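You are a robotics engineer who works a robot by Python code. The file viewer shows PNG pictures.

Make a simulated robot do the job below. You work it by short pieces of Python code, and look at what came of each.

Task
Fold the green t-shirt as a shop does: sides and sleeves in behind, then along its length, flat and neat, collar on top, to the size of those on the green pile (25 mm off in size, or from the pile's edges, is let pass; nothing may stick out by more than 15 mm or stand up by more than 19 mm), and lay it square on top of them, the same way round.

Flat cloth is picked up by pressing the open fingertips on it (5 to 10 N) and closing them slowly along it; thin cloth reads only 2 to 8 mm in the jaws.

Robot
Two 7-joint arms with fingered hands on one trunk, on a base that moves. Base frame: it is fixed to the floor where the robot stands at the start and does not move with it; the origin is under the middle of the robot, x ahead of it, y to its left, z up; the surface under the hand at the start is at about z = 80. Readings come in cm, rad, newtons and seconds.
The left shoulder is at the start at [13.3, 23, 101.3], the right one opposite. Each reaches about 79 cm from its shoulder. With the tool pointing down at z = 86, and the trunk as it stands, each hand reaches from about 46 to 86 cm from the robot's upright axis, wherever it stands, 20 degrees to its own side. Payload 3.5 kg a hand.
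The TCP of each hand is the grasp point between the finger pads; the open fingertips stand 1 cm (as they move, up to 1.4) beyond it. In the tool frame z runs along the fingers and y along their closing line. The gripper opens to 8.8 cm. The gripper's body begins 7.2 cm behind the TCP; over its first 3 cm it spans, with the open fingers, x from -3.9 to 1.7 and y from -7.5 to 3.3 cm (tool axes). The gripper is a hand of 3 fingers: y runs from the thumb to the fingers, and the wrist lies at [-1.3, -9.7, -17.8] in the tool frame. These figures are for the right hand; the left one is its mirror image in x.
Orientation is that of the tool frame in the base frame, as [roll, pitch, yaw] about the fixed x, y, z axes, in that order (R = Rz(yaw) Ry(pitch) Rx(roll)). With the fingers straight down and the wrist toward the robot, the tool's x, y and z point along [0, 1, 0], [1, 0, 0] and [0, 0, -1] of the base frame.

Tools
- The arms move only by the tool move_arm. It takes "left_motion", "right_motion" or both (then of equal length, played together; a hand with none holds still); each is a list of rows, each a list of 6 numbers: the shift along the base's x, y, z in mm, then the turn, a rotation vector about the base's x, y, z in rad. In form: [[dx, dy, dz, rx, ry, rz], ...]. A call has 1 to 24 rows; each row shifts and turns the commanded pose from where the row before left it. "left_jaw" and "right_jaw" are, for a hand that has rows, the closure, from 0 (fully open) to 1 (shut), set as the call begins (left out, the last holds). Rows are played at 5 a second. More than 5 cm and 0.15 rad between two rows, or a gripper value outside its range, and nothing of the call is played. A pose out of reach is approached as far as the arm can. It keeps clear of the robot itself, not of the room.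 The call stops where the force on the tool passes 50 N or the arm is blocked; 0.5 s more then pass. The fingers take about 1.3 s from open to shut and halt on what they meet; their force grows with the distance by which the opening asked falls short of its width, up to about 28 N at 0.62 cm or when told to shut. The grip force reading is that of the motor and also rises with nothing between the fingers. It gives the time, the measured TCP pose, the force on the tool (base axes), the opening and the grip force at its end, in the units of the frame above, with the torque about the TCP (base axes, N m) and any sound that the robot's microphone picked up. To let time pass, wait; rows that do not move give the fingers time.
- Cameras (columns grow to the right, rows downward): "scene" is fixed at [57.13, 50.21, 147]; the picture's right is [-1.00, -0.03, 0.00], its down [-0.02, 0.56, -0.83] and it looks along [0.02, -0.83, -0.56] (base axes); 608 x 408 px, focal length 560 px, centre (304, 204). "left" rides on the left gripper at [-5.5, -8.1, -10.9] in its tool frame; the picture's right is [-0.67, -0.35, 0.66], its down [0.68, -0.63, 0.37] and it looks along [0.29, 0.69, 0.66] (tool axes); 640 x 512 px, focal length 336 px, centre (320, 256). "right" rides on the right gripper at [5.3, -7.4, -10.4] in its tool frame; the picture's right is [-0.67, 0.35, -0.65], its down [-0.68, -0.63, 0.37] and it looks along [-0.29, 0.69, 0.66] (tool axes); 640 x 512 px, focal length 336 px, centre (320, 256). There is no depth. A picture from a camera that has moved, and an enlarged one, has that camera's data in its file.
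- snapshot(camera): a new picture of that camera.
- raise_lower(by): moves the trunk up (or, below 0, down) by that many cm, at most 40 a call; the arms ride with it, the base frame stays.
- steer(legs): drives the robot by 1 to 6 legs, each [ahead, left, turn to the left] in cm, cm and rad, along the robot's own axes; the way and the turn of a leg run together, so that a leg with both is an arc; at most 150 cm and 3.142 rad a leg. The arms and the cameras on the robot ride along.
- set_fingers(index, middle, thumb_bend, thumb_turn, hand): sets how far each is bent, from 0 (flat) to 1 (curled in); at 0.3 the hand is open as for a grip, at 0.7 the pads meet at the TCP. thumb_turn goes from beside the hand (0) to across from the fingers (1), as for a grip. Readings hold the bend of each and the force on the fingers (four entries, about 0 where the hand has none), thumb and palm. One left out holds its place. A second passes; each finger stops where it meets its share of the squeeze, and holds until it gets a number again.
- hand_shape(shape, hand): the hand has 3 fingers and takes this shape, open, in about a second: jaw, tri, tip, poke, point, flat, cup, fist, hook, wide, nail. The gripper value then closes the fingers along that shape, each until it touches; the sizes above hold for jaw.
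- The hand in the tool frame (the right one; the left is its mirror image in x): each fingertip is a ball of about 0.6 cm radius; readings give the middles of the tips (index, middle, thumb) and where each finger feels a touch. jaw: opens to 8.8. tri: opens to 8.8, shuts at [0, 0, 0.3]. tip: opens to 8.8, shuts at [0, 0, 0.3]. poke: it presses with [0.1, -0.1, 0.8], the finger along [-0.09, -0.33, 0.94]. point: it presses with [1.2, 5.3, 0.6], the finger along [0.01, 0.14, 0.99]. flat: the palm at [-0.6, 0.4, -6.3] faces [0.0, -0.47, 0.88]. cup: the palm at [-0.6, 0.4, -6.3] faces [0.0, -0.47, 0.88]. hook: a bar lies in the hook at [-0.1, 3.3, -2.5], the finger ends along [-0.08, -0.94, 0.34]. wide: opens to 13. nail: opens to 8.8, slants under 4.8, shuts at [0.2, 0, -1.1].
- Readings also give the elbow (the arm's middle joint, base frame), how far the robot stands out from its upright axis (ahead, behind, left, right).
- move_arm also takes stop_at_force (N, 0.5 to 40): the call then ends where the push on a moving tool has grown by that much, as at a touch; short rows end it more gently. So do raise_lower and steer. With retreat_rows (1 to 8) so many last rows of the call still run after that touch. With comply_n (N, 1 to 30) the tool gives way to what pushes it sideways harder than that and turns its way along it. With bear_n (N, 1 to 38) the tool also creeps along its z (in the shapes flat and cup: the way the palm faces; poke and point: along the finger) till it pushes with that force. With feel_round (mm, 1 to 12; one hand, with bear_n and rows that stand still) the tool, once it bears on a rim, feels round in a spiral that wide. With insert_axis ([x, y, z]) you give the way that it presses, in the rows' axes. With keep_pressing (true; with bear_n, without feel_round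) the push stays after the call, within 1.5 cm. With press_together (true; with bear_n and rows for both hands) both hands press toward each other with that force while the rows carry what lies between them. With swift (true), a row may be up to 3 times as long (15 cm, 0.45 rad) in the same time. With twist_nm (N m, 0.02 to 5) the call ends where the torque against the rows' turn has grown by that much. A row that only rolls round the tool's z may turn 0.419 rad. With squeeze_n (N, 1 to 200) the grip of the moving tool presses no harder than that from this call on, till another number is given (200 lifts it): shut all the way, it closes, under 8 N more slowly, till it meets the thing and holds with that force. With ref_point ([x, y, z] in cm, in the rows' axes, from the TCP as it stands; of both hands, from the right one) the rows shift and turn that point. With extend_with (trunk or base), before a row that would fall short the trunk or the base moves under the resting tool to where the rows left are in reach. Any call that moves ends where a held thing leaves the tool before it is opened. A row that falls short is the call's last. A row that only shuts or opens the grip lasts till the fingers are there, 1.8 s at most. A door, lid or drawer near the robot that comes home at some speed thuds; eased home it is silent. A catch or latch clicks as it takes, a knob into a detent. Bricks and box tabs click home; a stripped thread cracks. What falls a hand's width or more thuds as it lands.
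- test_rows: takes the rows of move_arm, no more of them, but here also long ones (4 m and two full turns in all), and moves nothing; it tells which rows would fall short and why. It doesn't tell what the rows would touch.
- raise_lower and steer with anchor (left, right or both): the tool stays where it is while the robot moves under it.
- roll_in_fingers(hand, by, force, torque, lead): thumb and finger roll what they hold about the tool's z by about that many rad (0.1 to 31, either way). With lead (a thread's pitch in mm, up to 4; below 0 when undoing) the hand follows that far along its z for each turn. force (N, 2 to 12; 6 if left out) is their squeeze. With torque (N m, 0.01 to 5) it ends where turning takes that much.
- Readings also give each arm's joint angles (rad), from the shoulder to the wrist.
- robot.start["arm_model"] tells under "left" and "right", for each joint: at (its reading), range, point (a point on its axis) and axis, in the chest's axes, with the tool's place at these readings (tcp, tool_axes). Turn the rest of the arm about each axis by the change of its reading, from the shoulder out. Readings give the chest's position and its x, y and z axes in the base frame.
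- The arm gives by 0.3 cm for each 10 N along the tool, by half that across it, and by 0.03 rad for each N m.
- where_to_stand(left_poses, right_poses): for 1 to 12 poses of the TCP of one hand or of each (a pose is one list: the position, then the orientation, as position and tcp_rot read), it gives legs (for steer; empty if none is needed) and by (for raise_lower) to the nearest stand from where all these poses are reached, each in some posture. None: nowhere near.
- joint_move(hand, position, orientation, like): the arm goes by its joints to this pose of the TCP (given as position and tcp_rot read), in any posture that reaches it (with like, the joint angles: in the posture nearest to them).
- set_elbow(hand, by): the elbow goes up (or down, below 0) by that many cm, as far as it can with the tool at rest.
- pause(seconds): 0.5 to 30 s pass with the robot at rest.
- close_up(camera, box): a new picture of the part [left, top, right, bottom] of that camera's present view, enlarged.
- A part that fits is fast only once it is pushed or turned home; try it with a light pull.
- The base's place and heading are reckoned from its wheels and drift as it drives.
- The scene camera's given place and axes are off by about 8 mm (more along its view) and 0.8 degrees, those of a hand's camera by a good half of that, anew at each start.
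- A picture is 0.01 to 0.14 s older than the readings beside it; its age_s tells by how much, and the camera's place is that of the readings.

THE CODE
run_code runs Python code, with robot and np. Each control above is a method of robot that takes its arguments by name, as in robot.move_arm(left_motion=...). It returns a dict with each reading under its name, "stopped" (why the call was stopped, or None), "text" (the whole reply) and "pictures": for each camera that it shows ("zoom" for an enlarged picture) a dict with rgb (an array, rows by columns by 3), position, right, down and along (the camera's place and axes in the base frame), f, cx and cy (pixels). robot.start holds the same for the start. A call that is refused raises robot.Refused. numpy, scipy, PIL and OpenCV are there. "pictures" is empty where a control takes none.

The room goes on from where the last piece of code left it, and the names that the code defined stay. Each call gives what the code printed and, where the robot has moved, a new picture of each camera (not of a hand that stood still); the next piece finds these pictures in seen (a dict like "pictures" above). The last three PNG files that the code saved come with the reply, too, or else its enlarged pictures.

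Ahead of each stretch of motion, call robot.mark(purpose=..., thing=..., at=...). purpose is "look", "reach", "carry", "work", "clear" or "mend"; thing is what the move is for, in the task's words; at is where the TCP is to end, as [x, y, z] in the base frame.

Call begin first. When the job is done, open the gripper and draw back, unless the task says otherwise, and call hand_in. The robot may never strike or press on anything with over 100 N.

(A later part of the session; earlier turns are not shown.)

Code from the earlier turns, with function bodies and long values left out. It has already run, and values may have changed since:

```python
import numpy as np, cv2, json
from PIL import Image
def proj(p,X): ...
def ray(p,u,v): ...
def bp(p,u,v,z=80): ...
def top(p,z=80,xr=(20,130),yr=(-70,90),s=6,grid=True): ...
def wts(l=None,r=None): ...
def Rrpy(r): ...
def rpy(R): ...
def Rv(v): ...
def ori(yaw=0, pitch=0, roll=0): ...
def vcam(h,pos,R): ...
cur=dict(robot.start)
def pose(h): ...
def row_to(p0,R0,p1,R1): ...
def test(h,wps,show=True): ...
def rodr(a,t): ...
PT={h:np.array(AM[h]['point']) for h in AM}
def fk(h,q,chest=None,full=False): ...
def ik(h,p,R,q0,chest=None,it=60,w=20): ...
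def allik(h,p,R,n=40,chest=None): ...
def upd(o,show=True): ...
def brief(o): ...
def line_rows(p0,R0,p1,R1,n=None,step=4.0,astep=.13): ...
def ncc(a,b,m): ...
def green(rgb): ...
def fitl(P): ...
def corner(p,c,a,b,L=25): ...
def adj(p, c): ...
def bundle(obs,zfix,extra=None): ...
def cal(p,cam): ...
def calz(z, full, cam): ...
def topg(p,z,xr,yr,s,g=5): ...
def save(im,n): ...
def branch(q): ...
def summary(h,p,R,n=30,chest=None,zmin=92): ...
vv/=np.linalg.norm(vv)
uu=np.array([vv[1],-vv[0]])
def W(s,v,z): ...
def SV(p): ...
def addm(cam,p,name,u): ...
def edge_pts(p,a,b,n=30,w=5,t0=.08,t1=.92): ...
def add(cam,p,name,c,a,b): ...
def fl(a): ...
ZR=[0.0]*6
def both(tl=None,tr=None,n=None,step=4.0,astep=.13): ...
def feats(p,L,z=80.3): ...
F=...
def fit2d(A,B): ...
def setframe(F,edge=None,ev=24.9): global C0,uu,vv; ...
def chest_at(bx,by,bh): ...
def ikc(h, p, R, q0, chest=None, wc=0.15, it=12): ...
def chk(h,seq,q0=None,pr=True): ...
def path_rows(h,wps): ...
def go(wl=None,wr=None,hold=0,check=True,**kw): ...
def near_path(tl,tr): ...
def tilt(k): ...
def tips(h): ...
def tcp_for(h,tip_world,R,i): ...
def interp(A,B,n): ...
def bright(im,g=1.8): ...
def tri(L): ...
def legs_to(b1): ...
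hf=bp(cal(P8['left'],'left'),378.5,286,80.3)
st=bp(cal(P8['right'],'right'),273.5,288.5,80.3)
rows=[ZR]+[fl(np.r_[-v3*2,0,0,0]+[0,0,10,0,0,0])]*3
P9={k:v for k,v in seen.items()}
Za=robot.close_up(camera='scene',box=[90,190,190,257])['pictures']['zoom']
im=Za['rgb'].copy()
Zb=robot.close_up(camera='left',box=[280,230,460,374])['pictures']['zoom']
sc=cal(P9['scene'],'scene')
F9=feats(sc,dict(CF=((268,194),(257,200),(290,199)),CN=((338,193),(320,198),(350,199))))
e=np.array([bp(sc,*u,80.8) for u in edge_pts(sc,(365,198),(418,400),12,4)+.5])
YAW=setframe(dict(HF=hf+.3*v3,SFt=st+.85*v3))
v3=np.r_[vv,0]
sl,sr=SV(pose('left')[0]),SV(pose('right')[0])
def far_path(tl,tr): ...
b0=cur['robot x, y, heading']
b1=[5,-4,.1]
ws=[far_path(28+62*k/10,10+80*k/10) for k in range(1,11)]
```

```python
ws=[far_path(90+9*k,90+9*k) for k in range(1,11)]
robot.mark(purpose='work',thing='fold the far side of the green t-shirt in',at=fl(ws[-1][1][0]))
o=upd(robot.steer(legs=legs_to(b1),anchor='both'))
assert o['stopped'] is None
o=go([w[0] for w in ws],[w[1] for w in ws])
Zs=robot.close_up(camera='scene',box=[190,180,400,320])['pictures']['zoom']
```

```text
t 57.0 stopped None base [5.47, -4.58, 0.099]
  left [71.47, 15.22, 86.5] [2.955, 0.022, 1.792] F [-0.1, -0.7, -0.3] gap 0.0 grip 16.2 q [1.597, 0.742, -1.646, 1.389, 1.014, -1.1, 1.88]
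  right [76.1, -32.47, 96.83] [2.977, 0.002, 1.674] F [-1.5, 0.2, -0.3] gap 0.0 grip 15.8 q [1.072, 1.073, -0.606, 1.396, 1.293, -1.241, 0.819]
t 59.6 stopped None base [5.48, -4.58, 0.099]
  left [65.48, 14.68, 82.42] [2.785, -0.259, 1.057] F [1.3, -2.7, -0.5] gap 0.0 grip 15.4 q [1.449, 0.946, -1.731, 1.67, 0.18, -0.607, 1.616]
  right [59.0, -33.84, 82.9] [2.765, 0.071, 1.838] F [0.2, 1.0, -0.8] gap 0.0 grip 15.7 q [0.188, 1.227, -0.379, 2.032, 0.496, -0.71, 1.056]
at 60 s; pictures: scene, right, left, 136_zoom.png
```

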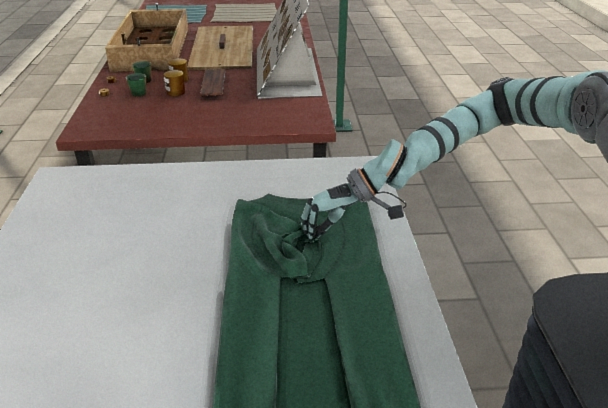

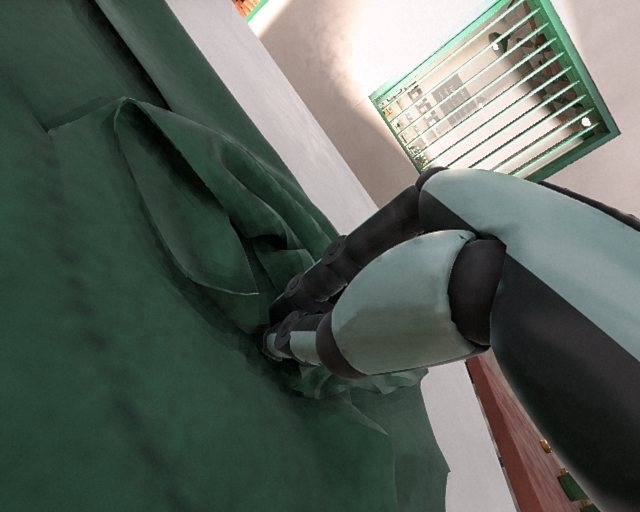

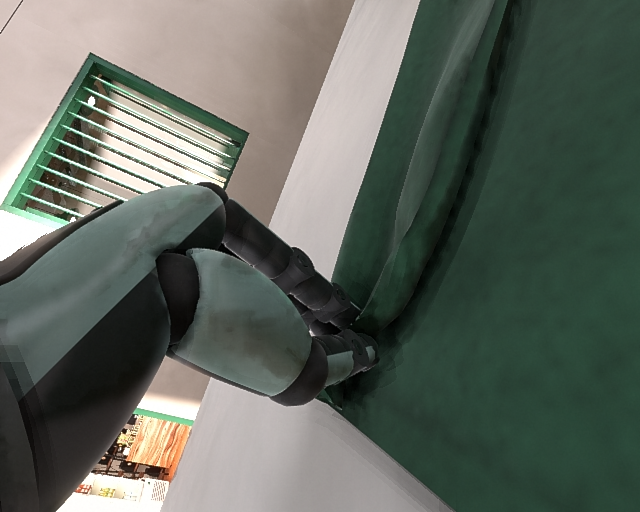

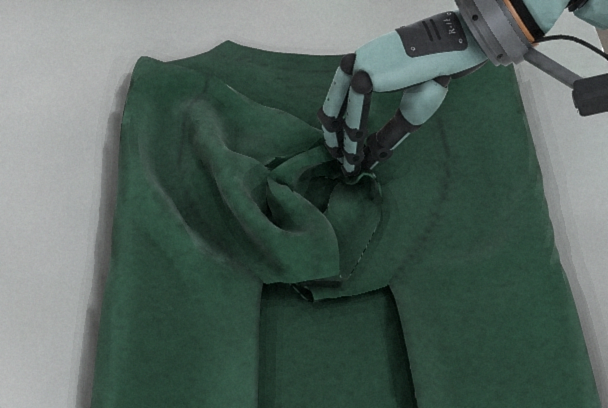

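```python
P10={k:v for k,v in seen.items()}
Zs=robot.close_up(camera='scene',box=[225,195,355,290])['pictures']['zoom']
Image.fromarray(bright(Zs['rgb'],2.1)).resize((1216,816),Image.BICUBIC).save('a.png')
sc=cal(P10['scene'],'scene')
save(topg(sc,81.2,(35,85),(-58,5),16),'b.png')
Zr=robot.close_up(camera='right',box=[80,70,460,420])['pictures']['zoom']
Image.fromarray(bright(Zr['rgb'],2.3)).save('c.png')
def edgeSV(p,a,b,z=80.8,n=10,w=5): return np.array([SV(bp(p,*u,z)) for u in edge_pts(p,a,b,n,w,.03,.97)+.5])
print(edgeSV(sc,(234,205),(212,405)).round(1).tolist());print(edgeSV(sc,(365,198),(420,405)).round(1).tolist())
```

```text
[[62.0, 13.8], [54.9, 14.0], [48.4, 13.9], [42.6, 14.2], [37.4, 14.4], [32.5, 14.5], [28.0, 14.5], [23.9, 14.5], [20.1, 14.7], [16.5, 14.4]]
[[62.8, -14.0], [55.2, -13.9], [48.3, -13.7], [42.1, -13.6], [36.6, -13.8], [31.5, -13.8], [26.8, -13.7], [22.5, -13.7], [18.5, -13.8], [14.9, -13.8]]
at 60 s; pictures: a.png, b.png, c.png
```

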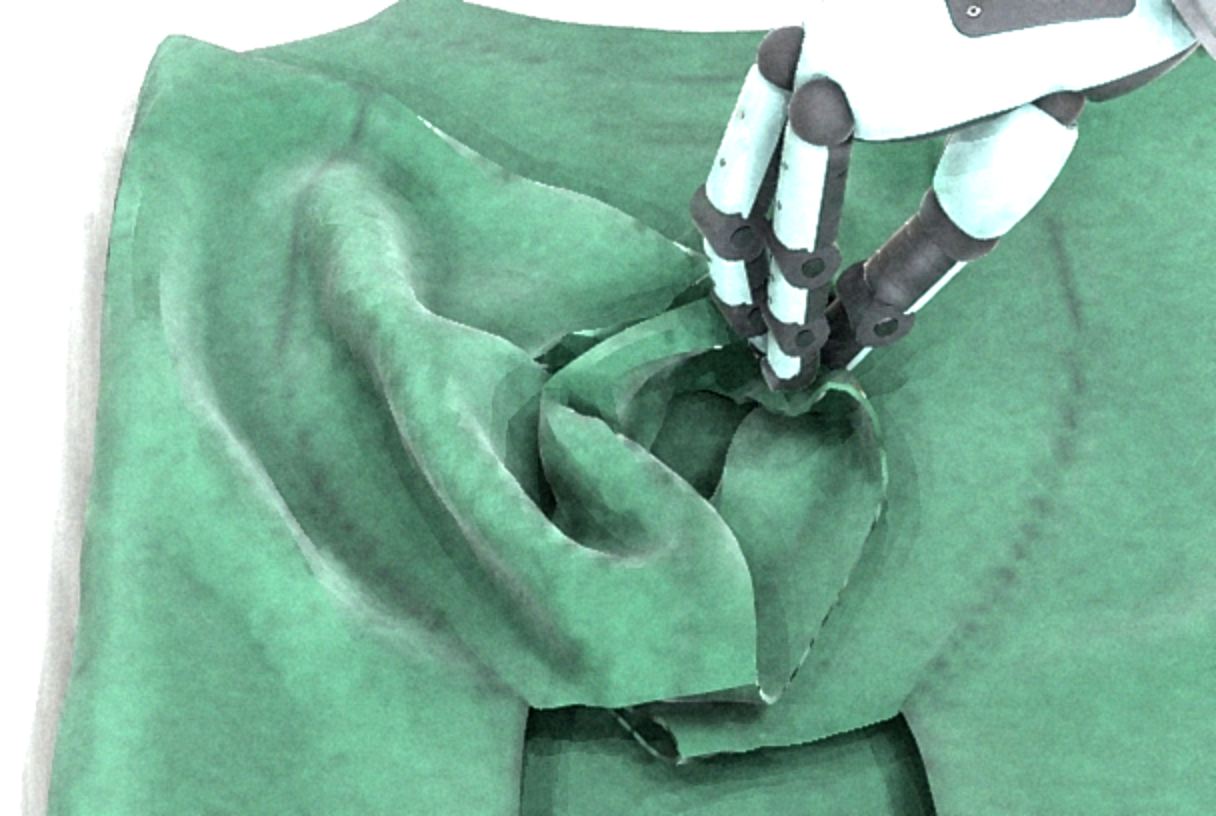

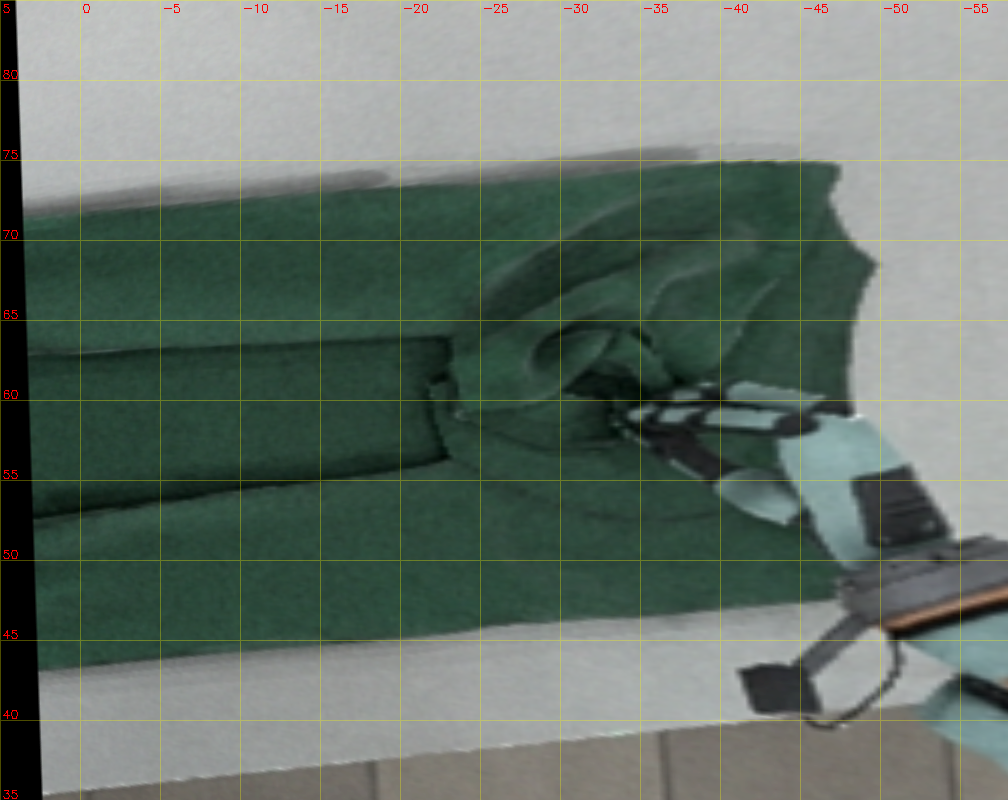

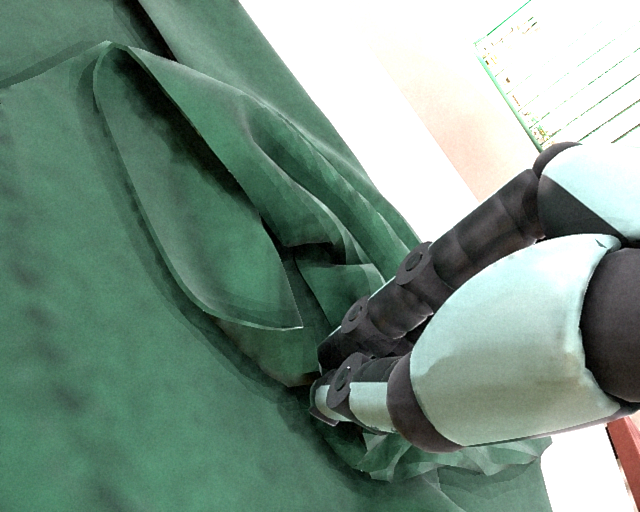

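```python
pl,Rl=pose('left');pr,Rr=pose('right')
dl=-Rl[:,1].copy();dl[2]=0;dl/=np.linalg.norm(dl)
wl=[(pl+dl*.5*k+np.array([0,0,.2*k]),tilt(-3.5*k)@Rl) for k in range(1,5)]
wr=[(pr-v3*.5*k+np.array([0,0,.15*k]),tilt(-3.5*k)@Rr) for k in range(1,5)]
wl+=[(wl[-1][0]+dl*.7*k+np.array([0,0,1.0*k]),tilt(-2*k)@wl[-1][1]) for k in range(1,5)]
wr+=[(wr[-1][0]-v3*.9*k+np.array([0,0,.25*k*k]),tilt(-2*k)@wr[-1][1]) for k in range(1,5)]
robot.mark(purpose='clear',thing='far side of the green t-shirt',at=fl(wr[-1][0]))
o=go(wl,wr,left_jaw=.55,right_jaw=.55)
Zs=robot.close_up(camera='scene',box=[225,195,355,290])['pictures']['zoom']
Image.fromarray(bright(Zs['rgb'],2.1)).resize((1216,816),Image.BICUBIC).save('a.png')
```

```text
t 62.2 stopped None base [5.48, -4.58, 0.099]
  left [61.58, 17.46, 87.29] [3.096, -0.03, 1.008] F [0.1, -1.5, -0.1] gap 4.03 grip 0.1 q [2.049, 0.913, -2.379, 1.698, 0.826, -0.113, 1.361]
  right [53.42, -34.31, 87.56] [-3.142, -0.002, 1.85] F [1.0, 1.4, -1.2] gap 3.8 grip 0.1 q [0.407, 1.602, -0.511, 2.169, 1.236, -0.925, 1.014]
at 62 s; pictures: scene, right, left, a.png
```

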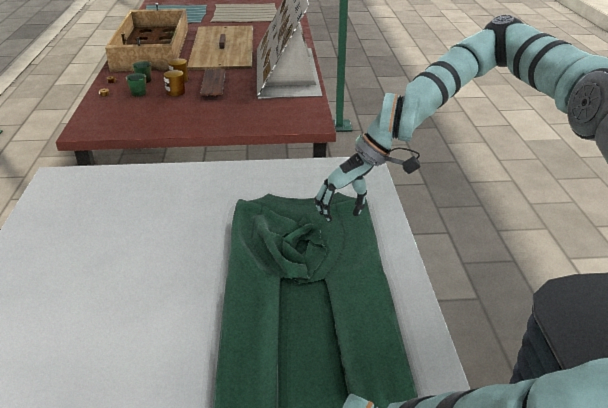

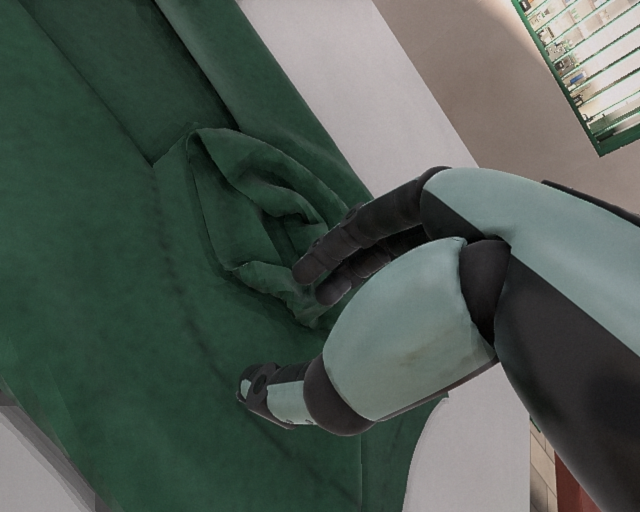

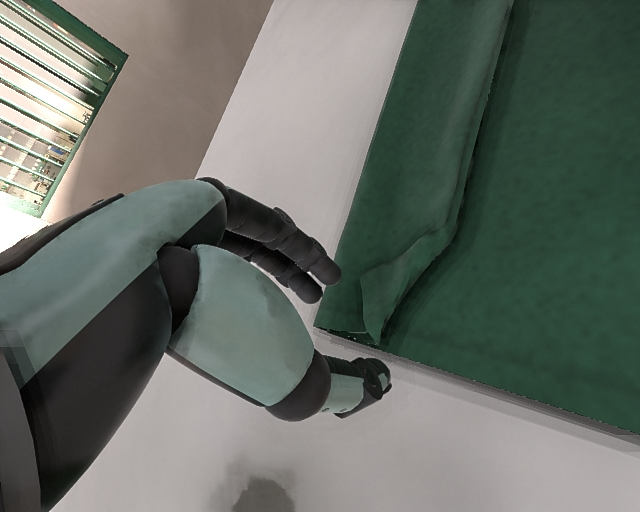

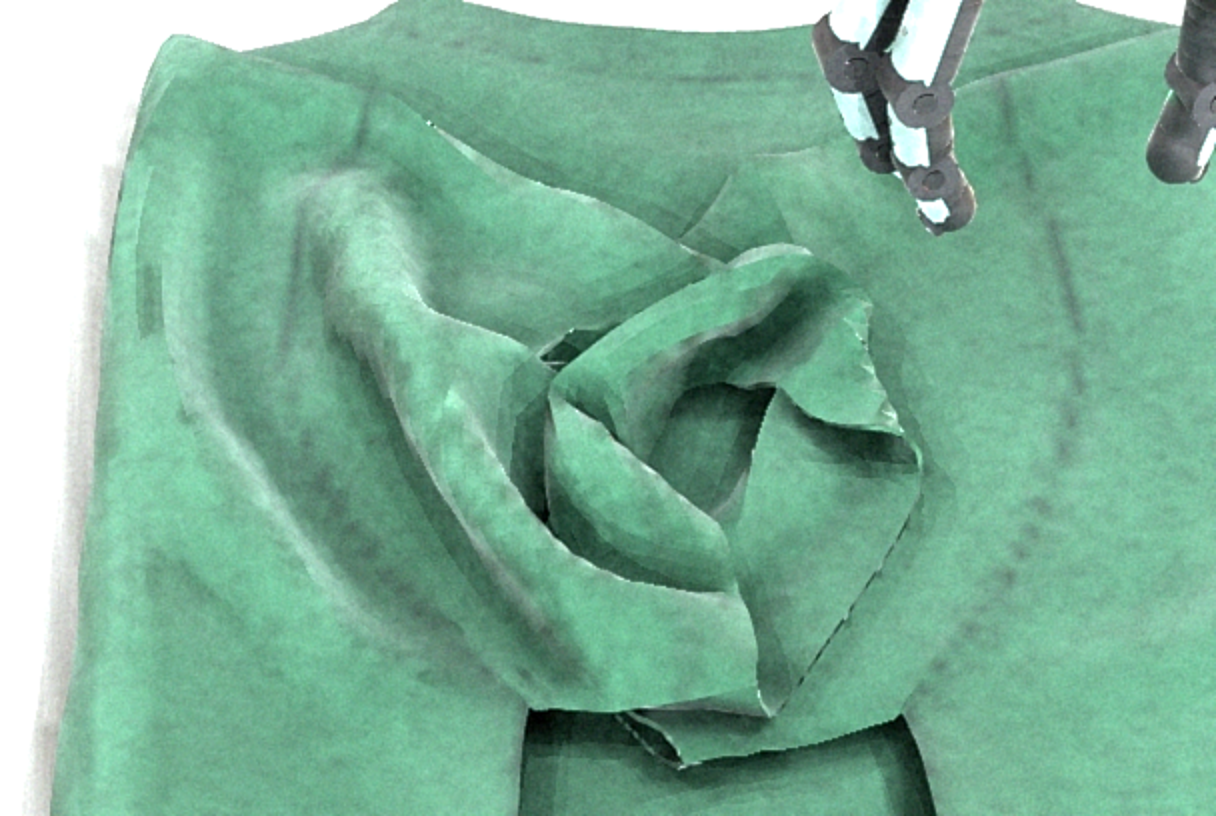

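```python
P11={k:v for k,v in seen.items()}
Zs11=Zs
Zr=robot.close_up(camera='right',box=[140,100,400,340])['pictures']['zoom']
Zl=robot.close_up(camera='left',box=[290,170,510,370])['pictures']['zoom']
A=bright(topg(cal(Zs11,'scene'),82,(48,78),(-50,-18),20,g=2),1.9);B=bright(topg(cal(Zr,'right'),82,(48,78),(-50,-18),20,g=2),2.2)
save(np.hstack([A,B]),'a.png')
Image.fromarray(bright(Zr['rgb'],2.4)).resize((1100,1015),Image.BICUBIC).save('b.png')
save(np.hstack([bright(topg(cal(P11['left'],'left'),81,(50,75),(-5,22),22,g=2),2.0)[:512],bright(Zl['rgb'],2.2)[:512]]),'c.png')
```

```text
at 62 s; pictures: a.png, b.png, c.png
```

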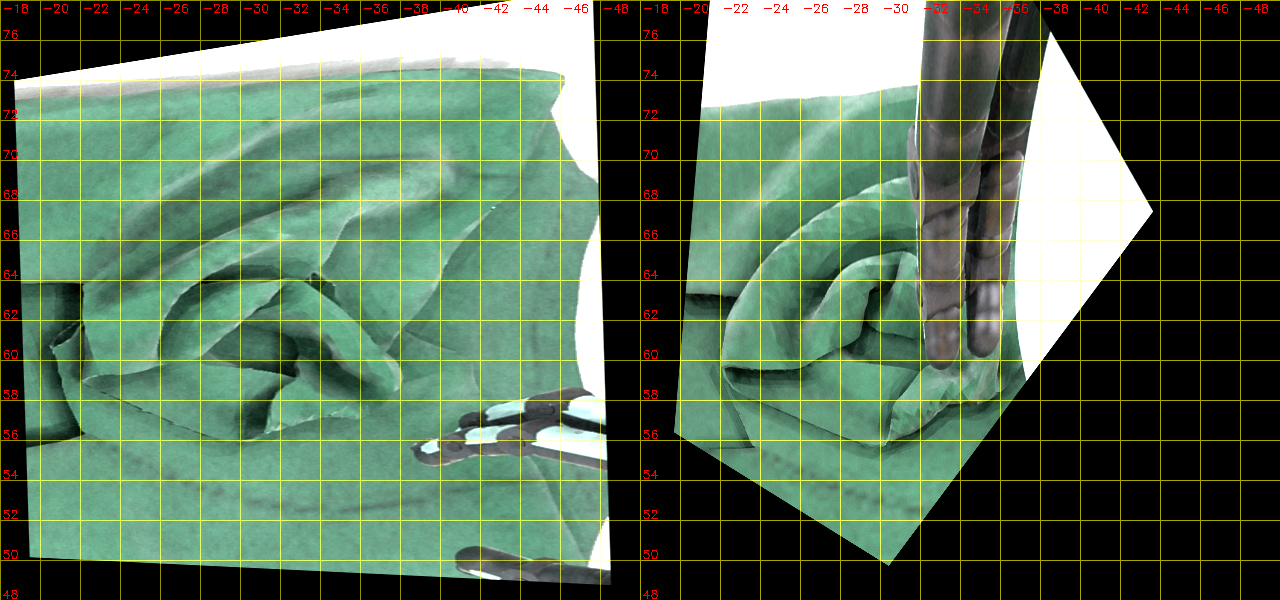

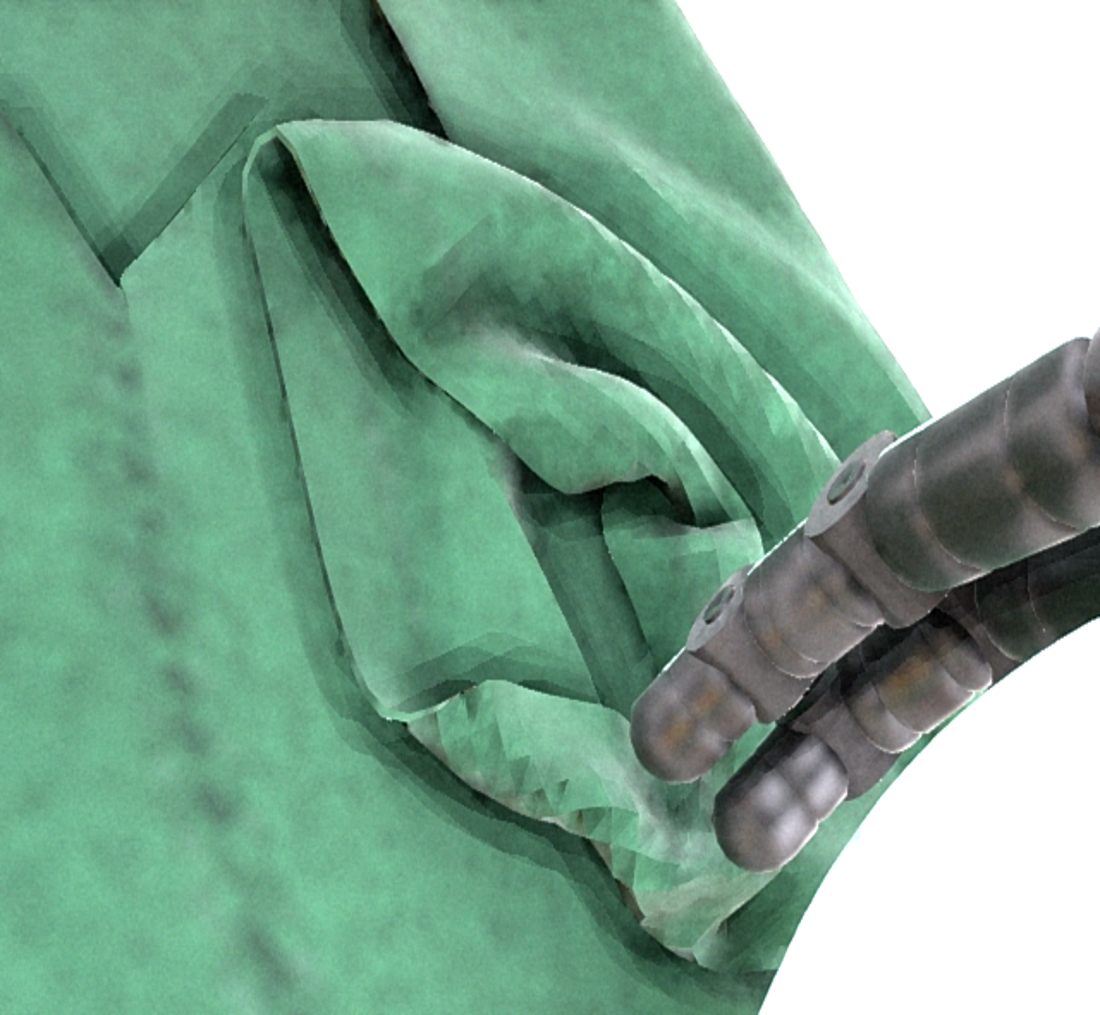

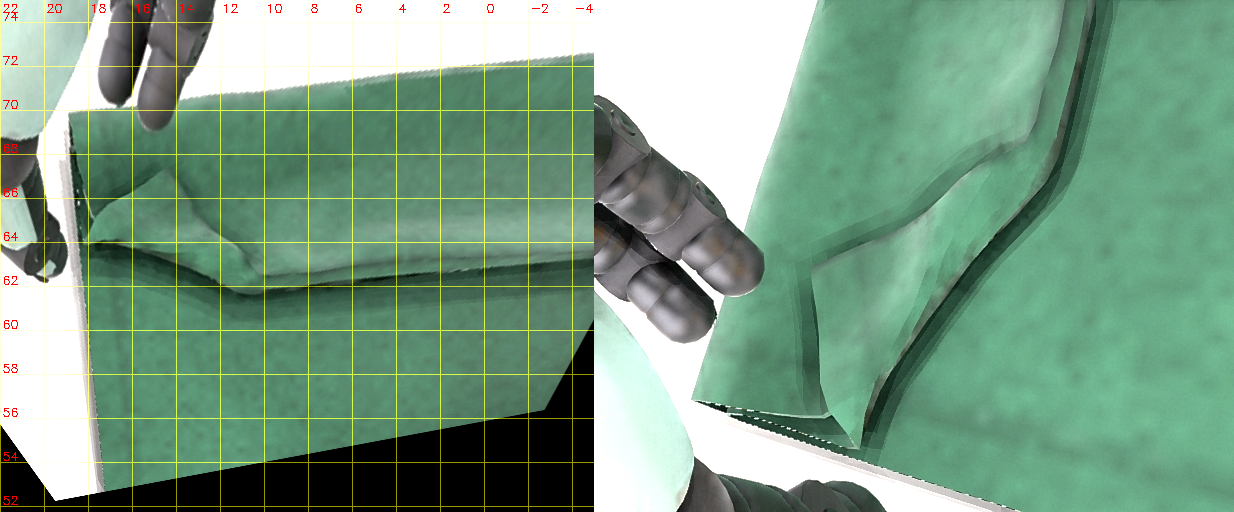

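```python
def tcp_f(h,tip_world,R): return np.array(tip_world)-R@np.array(cur[h+'_fingertips'][:2]).mean(0)
Rs=ori(14,-10);Rl2=ori(-18,-8)
a0=np.array([67.0,-31.2,85.8]);a1=np.array([66.8,-31.2,82.6]);a2=np.array([50.8,-34.6,82.1])
wr=interp(pose('right'),(tcp_f('right',a0,Rs),Rs),4)+[(tcp_f('right',a0*.4+a1*.6,Rs),Rs),(tcp_f('right',a1,Rs),Rs)]
wr+=[(tcp_f('right',a1+(a2-a1)*k/12,Rs),Rs) for k in range(1,13)]
wr+=[(wr[-1][0]+np.array([-.3*k,0,1.8*k]),Rs) for k in range(1,4)]
b0_=np.array([67.6,13.6,84.8]);b1_=np.array([67.4,13.7,82.3]);b2_=np.array([58.6,17.0,81.6])
wl=interp(pose('left'),(tcp_f('left',b0_,Rl2),Rl2),4)+[(tcp_f('left',b0_*.4+b1_*.6,Rl2),Rl2),(tcp_f('left',b1_,Rl2),Rl2)]
wl+=[(tcp_f('left',b1_+(b2_-b1_)*np.array([k/12,k/12,min(1,k/7)]),Rl2),Rl2) for k in range(1,13)]
wl+=[(wl[-1][0]+np.array([-.3*k,.2*k,1.8*k]),Rl2) for k in range(1,4)]
robot.mark(purpose='mend',thing='smooth the far sleeve and hem corner of the green t-shirt flat',at=fl(wr[-1][0]))
o=go(wl,wr)
Zs=robot.close_up(camera='scene',box=[225,195,375,295])['pictures']['zoom']
Image.fromarray(bright(Zs['rgb'],2.1)).resize((1216,816),Image.BICUBIC).save('a.png')
```

```text
t 68.5 stopped None base [5.48, -4.58, 0.099]
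  left [55.28, 18.21, 87.61] [-3.0, -0.005, 1.259] F [0.2, -0.3, -1.0] gap 4.03 grip 0.0 q [1.234, 1.122, -1.148, 1.927, 1.433, -1.274, 1.112]
  right [47.49, -34.89, 88.29] [-2.965, 0.0, 1.817] F [1.2, 0.7, -1.5] gap 3.82 grip 0.0 q [0.415, 1.78, -0.55, 2.3, 1.424, -0.99, 1.084]
at 69 s; pictures: scene, right, left, a.png
```

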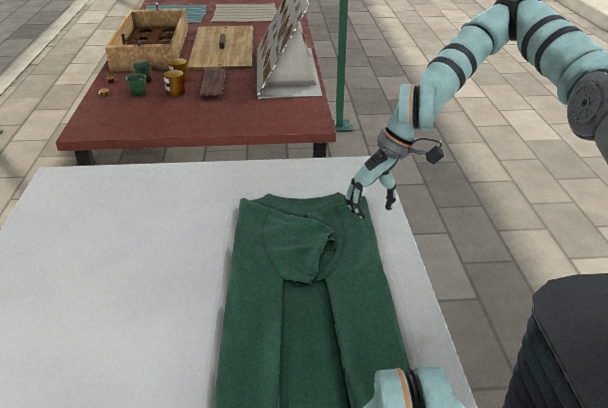

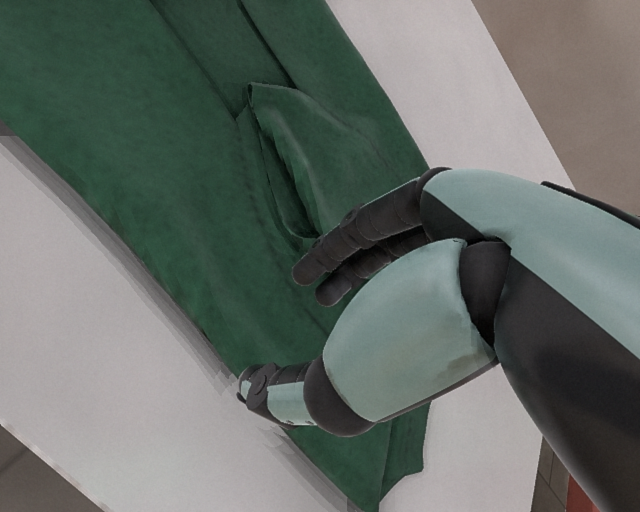

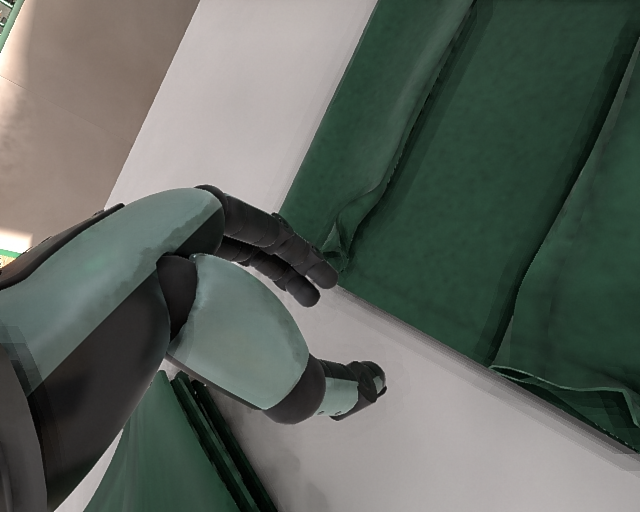

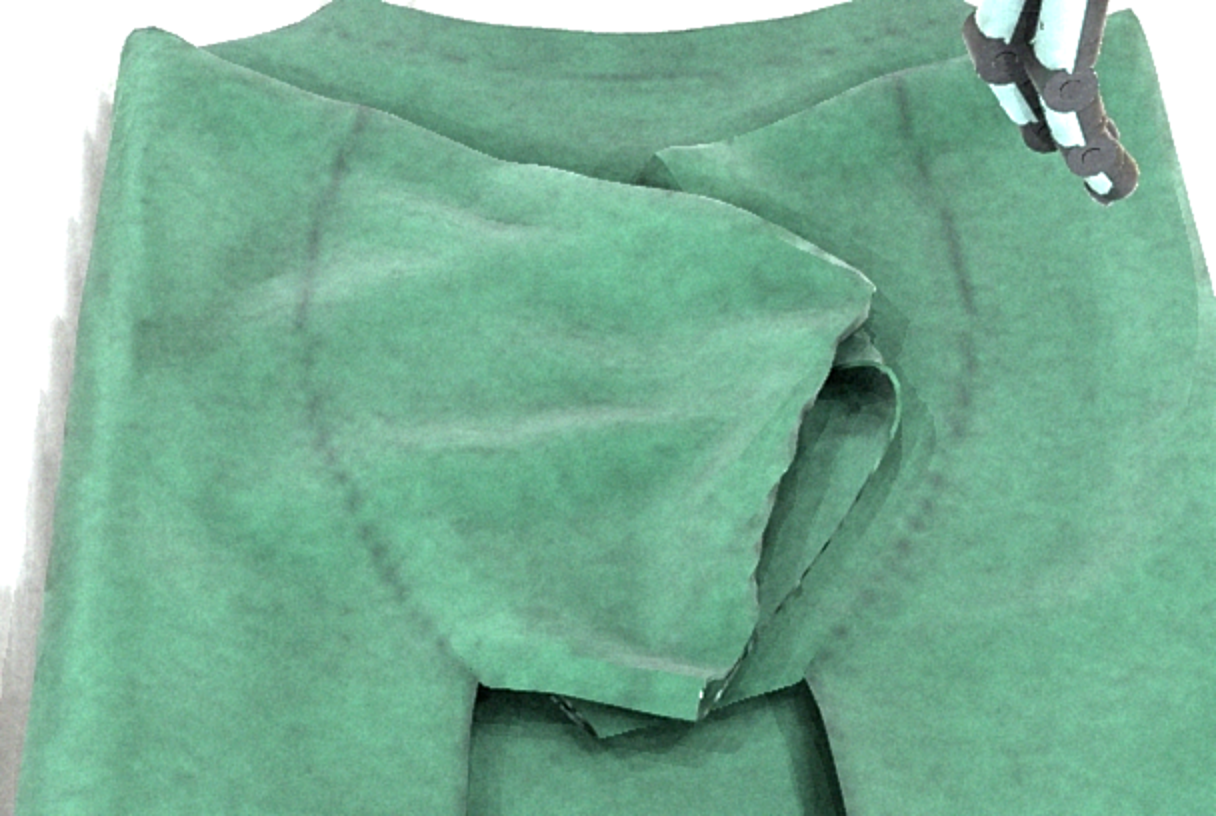

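```python
P12={k:v for k,v in seen.items()};Zs12=Zs
Zr=robot.close_up(camera='right',box=[200,60,420,280])['pictures']['zoom']
Zl=robot.close_up(camera='left',box=[280,140,440,300])['pictures']['zoom']
Zl2=robot.close_up(camera='left',box=[460,270,640,470])['pictures']['zoom']
sc=cal(P12['scene'],'scene')
save(np.hstack([bright(Zr['rgb'],2.3)[:512],bright(Zl['rgb'],2.2)[:512],bright(Zl2['rgb'],2.2)[:512]]),'a.png')
save(bright(topg(sc,81.0,(35,85),(-58,5),16),1.5),'b.png')
save(bright(topg(cal(P12['left'],'left'),81,(36,80),(-10,24),20,g=2),1.6),'c.png')
print(edgeSV(sc,(240,203),(217,405)).round(1).tolist());print(edgeSV(sc,(370,215),(408,362)).round(1).tolist())
```

```text
[[62.7, 12.8], [55.5, 13.3], [48.9, 13.4], [43.0, 13.5], [37.7, 13.9], [32.8, 14.1], [28.2, 14.2], [24.1, 14.4], [20.2, 14.4], [16.5, 14.2]]
[[57.3, -13.9], [52.2, -13.9], [47.5, -13.8], [43.1, -13.6], [39.1, -13.9], [35.2, -13.9], [31.7, -13.9], [28.3, -13.7], [25.1, -13.7], [22.1, -13.7]]
at 69 s; pictures: a.png, b.png, c.png
```

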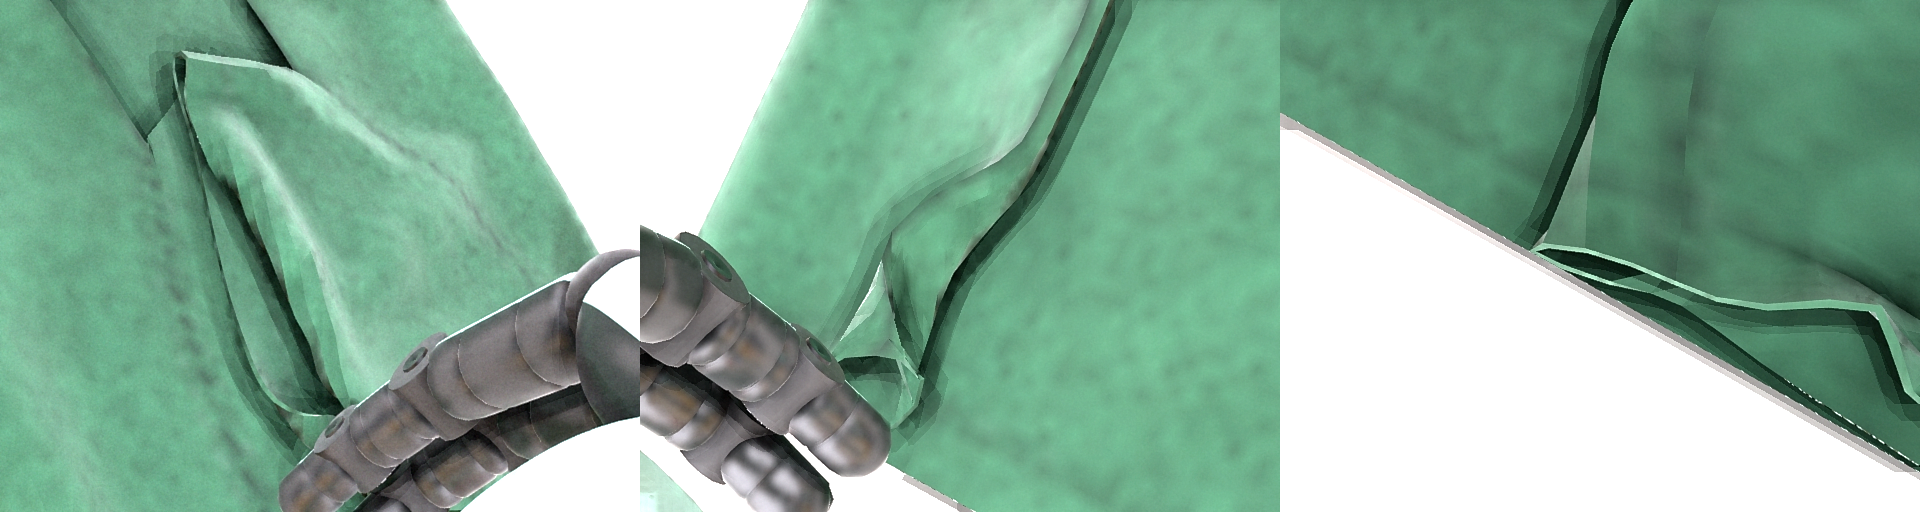

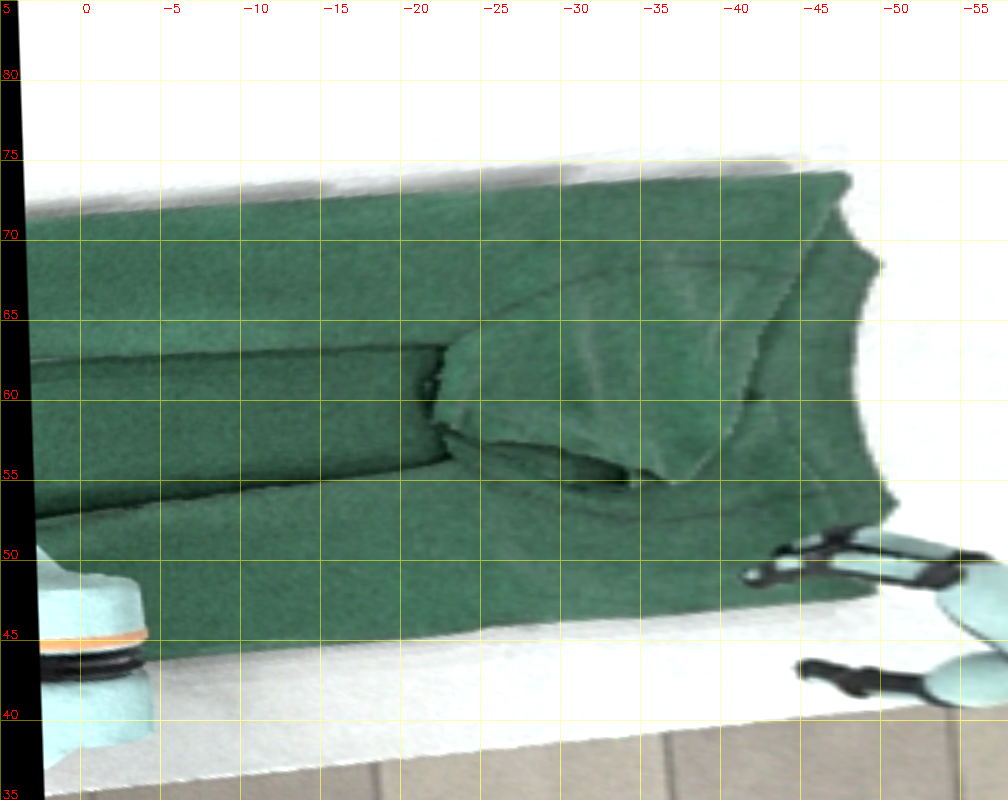

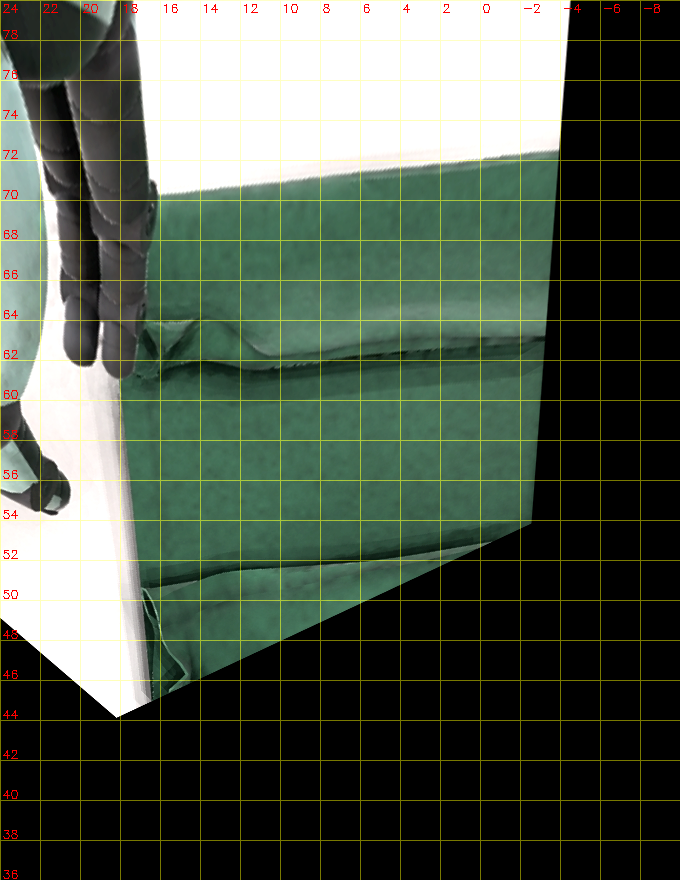

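```python
def tx(k): return Rv(v3*np.radians(k))   # >0: fingers point toward the hem end (+y)
def hem_path(t,far):
    # t 0..1
    s=1.6+(61-1.6)*t; z=81.3+29*np.sin(np.pi*t)**1.0
    out={}
    for h in('left','right'):
        v=9.4 if h==far else -9.4
        R=ori(YAW+(-90 if h=='left' else 90))
        out[h]=(W(s,v,z+1.5*t),tx(25*t)@R)
    return out
def segdist(a,b,c,d):
    t=np.linspace(0,1,8)[:,None];A=a+(b-a)*t;B=c+(d-c)*t;return np.linalg.norm(A[:,None]-B[None],axis=2).min()
def clearance(ql,qr,ch):
    L=[]
    for h,q in(('left',ql),('right',qr)):
        p,Q,pts,_=fk(h,q,ch,True);L.append([pts[3],pts[5],pts[6],p+Q@np.array([0,-2,-8]),p])
    return min(segdist(L[0][i],L[0][i+1],L[1][j],L[1][j+1]) for i in range(4) for j in range(4))
def edge_dist(b): return (np.array([35.0,1.5])-np.array(b[:2]))@np.array([.995,.103])
def quick(h,p,R,b):
    c,C=chest_at(*b);sh=C@PT[h][1]+c
    w=np.array(p)+R@np.array([1.3 if h=='left' else -1.3,-9.7,-17.8]);return np.linalg.norm(w-sh)
def search(path,ts,xs,ys,hs,mind=20):
    out=[]
    for x in xs:
      for y in ys:
        for hd in hs:
            b=(x,y,np.radians(hd))
            if edge_dist(b)<mind+abs(hd-6)*.1: continue
            ds=[quick(h,*path(t)[h],b) for t in ts for h in('left','right')]
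            out.append((min(57-max(ds),min(ds)-28),x,y,hd))
    out.sort(reverse=True);return out
for far in('left','right'):
  for ts in((0,.25,.5),(.5,.75,1),(0,.25,.5,.75,1)):
    r_=search(lambda t:hem_path(t,far),ts,range(0,22,3),range(-60,20,4),range(-45,50,10))
    print(far,ts,[tuple(np.round(a,1).tolist()) for a in r_[:4]])
```

```text
left (0, 0.25, 0.5) [(5.4, 12.0, -4.0, -15.0), (5.2, 15.0, -12.0, -5.0), (4.0, 9.0, 8.0, -35.0), (3.5, 12.0, -12.0, -5.0)]
left (0.5, 0.75, 1) [(6.8, 18.0, -44.0, -5.0), (6.8, 15.0, -32.0, -25.0), (5.7, 15.0, -40.0, -15.0), (5.4, 15.0, -36.0, -25.0)]
left (0, 0.25, 0.5, 0.75, 1) [(-4.2, 12.0, -12.0, -35.0), (-4.8, 15.0, -20.0, -15.0), (-5.5, 12.0, -16.0, -25.0), (-6.2, 15.0, -24.0, -5.0)]
right (0, 0.25, 0.5) [(5.4, 12.0, -12.0, 35.0), (4.5, 12.0, -4.0, 25.0), (4.5, 12.0, 0.0, 15.0), (3.9, 12.0, -8.0, 25.0)]
right (0.5, 0.75, 1) [(6.0, 15.0, -40.0, 25.0), (4.9, 15.0, -48.0, 35.0), (4.9, 15.0, -44.0, 35.0), (4.4, 15.0, -36.0, 15.0)]
right (0, 0.25, 0.5, 0.75, 1) [(-4.5, 15.0, -28.0, 35.0), (-5.3, 15.0, -24.0, 25.0), (-6.0, 12.0, -32.0, 45.0), (-6.1, 12.0, -28.0, 35.0)]
at 69 s; pictures: none, as the robot has not moved
```

```python
brief(cur)
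def chk2(path,seq,ql=None,qr=None):
    ql=np.array(cur['left_joint angles'] if ql is None else ql);qr=np.array(cur['right_joint angles'] if qr is None else qr)
    for t,b in seq:
        P=path(t) if callable(path) else t;ch=chest_at(*b)
        ql,el,ml=ikc('left',*P['left'],ql,ch);qr,er,mr=ikc('right',*P['right'],qr,ch)
        zl=fk('left',ql,ch,True)[2][3];zr=fk('right',qr,ch,True)[2][3]
        print(t if callable(path) else '',np.round(b,2),'L err %.1f m %.2f'%(el,ml),ql.round(1),'ez',int(zl[2]),'| R err %.1f m %.2f'%(er,mr),qr.round(1),'ez',int(zr[2]),'| clear %.0f'%clearance(ql,qr,ch))
    return ql,qr
for far,bA,bB in(('right',(11.5,0,.27),(14.5,-38,.4)),('left',(12,-8,-.15),(16,-40,-.15))):
    print(far,edge_dist(bA),edge_dist(bB))
    chk2(lambda t:hem_path(t,far),[(0,bA),(0,bA),(.25,bA),(.5,bA),(.5,tuple((np.array(bA)+bB)/2)),(.5,bB),(.75,bB),(1,bB)])
```

```text
t 68.5 stopped None base [5.48, -4.58, 0.099]
  left [55.28, 18.21, 87.61] [-3.0, -0.005, 1.259] F [0.2, -0.3, -1.0] gap 4.03 grip 0.0 q [1.234, 1.122, -1.148, 1.927, 1.433, -1.274, 1.112]
  right [47.49, -34.89, 88.29] [-2.965, 0.0, 1.817] F [1.2, 0.7, -1.5] gap 3.82 grip 0.0 q [0.415, 1.78, -0.55, 2.3, 1.424, -0.99, 1.084]
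right 23.537 24.466
0 [11.5   0.    0.27] L err 0.0 m 0.53 [ 1.1  0.9 -1.2  2.   1.8 -1.  -0.3] ez 103 | R err 0.0 m 0.80 [ 1.2  0.4 -0.9  1.2  1.7 -1.3 -0.3] ez 99 | clear 19
0 [11.5   0.    0.27] L err 0.0 m 0.53 [ 1.1  0.9 -1.2  2.   1.8 -1.1 -0.3] ez 102 | R err 0.0 m 0.81 [ 1.2  0.4 -0.9  1.2  1.7 -1.3 -0.3] ez 99 | clear 19
0.25 [11.5   0.    0.27] L err 0.0 m 0.65 [ 1.7  0.5 -1.1  1.9  2.1 -1.4  0.3] ez 116 | R err 0.0 m 0.62 [ 1.2  0.9 -0.6  1.6  2.2 -1.6 -0.1] ez 108 | clear 19
0.5 [11.5   0.    0.27] L err 0.0 m 0.43 [ 2.1  0.  -1.   1.2  2.3 -1.7  0.4] ez 123 | R err 0.0 m 0.21 [ 1.1  1.1 -0.1  1.5  2.7 -2.1 -0. ] ez 109 | clear 19
0.5 [ 13.   -19.     0.34] L err 0.0 m 0.45 [ 1.9  0.5 -0.9  1.7  2.4 -1.8  0.4] ez 120 | R err 0.0 m 0.59 [ 1.3  0.8 -0.3  1.6  2.3 -1.8  0.1] ez 108 | clear 19
0.5 [ 14.5 -38.    0.4] L err 0.0 m 0.21 [ 1.7  0.9 -0.9  1.8  2.7 -1.9  0.1] ez 119 | R err 0.0 m 0.89 [ 1.5  0.5 -0.5  1.2  1.9 -1.6  0.1] ez 111 | clear 19
0.75 [ 14.5 -38.    0.4] L err 0.0 m 0.58 [ 1.7  0.5 -1.1  1.8  2.3 -1.7  0.3] ez 117 | R err 0.0 m 0.80 [ 1.   0.8 -0.3  1.7  2.1 -1.5 -0. ] ez 102 | clear 19
1 [ 14.5 -38.    0.4] L err 0.0 m 0.27 [ 1.6 -0.1 -1.4  1.2  1.8 -1.5  0.2] ez 107 | R err 0.0 m 0.66 [ 0.4  0.7 -0.   1.5  2.2 -1.6 -0.8] ez 91 | clear 19
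left 23.863500000000002 23.1795
0 [12.   -8.   -0.15] L err 0.0 m 0.55 [ 0.8  1.3 -0.9  1.5  2.3 -1.1 -0.9] ez 106 | R err 0.0 m 0.27 [ 1.4 -0.1 -1.3  1.2  1.6 -1.1  0. ] ez 101 | clear 19
0 [12.   -8.   -0.15] L err 0.0 m 0.61 [ 0.7  1.2 -0.7  1.5  2.3 -1.2 -0.8] ez 104 | R err 0.0 m 0.29 [ 1.4 -0.1 -1.4  1.2  1.6 -1.   0. ] ez 102 | clear 19
0.25 [12.   -8.   -0.15] L err 0.0 m 0.57 [ 1.4  1.1 -0.8  1.6  2.3 -1.6 -0. ] ez 113 | R err 0.0 m 0.65 [ 1.6  0.5 -1.1  1.9  2.  -1.2  0.2] ez 113 | clear 19
0.5 [12.   -8.   -0.15] L err 0.0 m 0.55 [ 1.8  0.6 -0.9  1.2  2.3 -1.9  0.2] ez 119 | R err 0.0 m 0.39 [ 1.4  0.9 -0.7  2.   2.5 -1.5  0. ] ez 112 | clear 19
0.5 [ 14.   -24.    -0.15] L err 0.0 m 0.36 [ 1.6  1.1 -0.8  1.5  2.5 -2.   0.2] ez 118 | R err 0.0 m 0.68 [ 1.7  0.5 -0.9  1.8  2.1 -1.3  0.2] ez 114 | clear 19
0.5 [ 16.   -40.    -0.15] L err 0.0 m 0.14 [ 1.3  1.4 -0.6  1.6  2.7 -2.1 -0. ] ez 118 | R err 0.0 m 0.46 [ 1.9  0.1 -1.   1.4  2.  -1.1  0.2] ez 118 | clear 19
0.75 [ 16.   -40.    -0.15] L err 0.0 m 0.52 [ 1.4  1.1 -0.8  1.7  2.3 -1.9  0.2] ez 114 | R err 0.0 m 0.59 [ 1.5  0.5 -1.   1.9  1.9 -1.   0.1] ez 109 | clear 19
1 [ 16.   -40.    -0.15] L err 0.0 m 0.87 [ 1.3  0.5 -1.   1.2  1.8 -1.7  0.1] ez 103 | R err 0.0 m 0.65 [ 0.8  0.7 -0.9  1.9  2.1 -1.  -0.7] ez 94 | clear 19
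at 69 s; pictures: none, as the robot has not moved
```

```python
bA=(11.5,0,.27)
RL=tx(-3)@ori(YAW-90);RR=tx(-1.5)@ori(YAW+90)
gl=W(1.6,-9.3,86.5);gr=W(1.6,9.5,86.5)
robot.mark(purpose='reach',thing='hem of the green t-shirt',at=fl(gr))
o=upd(robot.steer(legs=legs_to(bA),anchor='left'))
assert o['stopped'] is None
n=14
wl=interp(pose('left'),(gl,RL),n);wr=interp(pose('right'),(gr,RR),n)
wl=[(pose('left')[0]+(gl-pose('left')[0])*min(1,(k+1)/8),R_) for k,(p_,R_) in enumerate(wl)]
wr=[(p_+[0,0,2.5*np.sin(np.pi*(k+1)/n)],R_) for k,(p_,R_) in enumerate(wr)]
o=go(wl,wr,left_jaw=.49,right_jaw=.49)
```

```text
t 70.6 stopped None base [11.83, 0.66, 0.271]
  left [55.38, 18.29, 87.67] [-2.997, -0.002, 1.269] F [-0.1, 0.0, 0.3] gap 4.03 grip 0.0 q [1.335, 0.86, -1.22, 2.004, 1.388, -1.431, 1.325]
  right [58.29, -22.65, 88.29] [-2.964, 0.002, 1.99] F [-0.6, 1.1, 0.1] gap 3.82 grip 0.0 q [0.414, 1.784, -0.55, 2.304, 1.422, -0.988, 1.086]
t 74.5 stopped None base [11.81, 0.64, 0.27]
  left [46.24, 14.72, 86.44] [3.087, 0.003, 0.091] F [0.9, -2.6, -0.5] gap 4.33 grip 0.1 q [1.168, 0.96, -1.159, 2.079, 1.895, -1.049, -0.255]
  right [65.01, 16.42, 86.54] [-3.121, 0.002, -3.047] F [-0.8, 1.4, -1.2] gap 4.31 grip 0.1 q [1.218, 0.456, -0.831, 1.286, 1.758, -1.403, -0.143]
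at 75 s; pictures: scene, right, left
```

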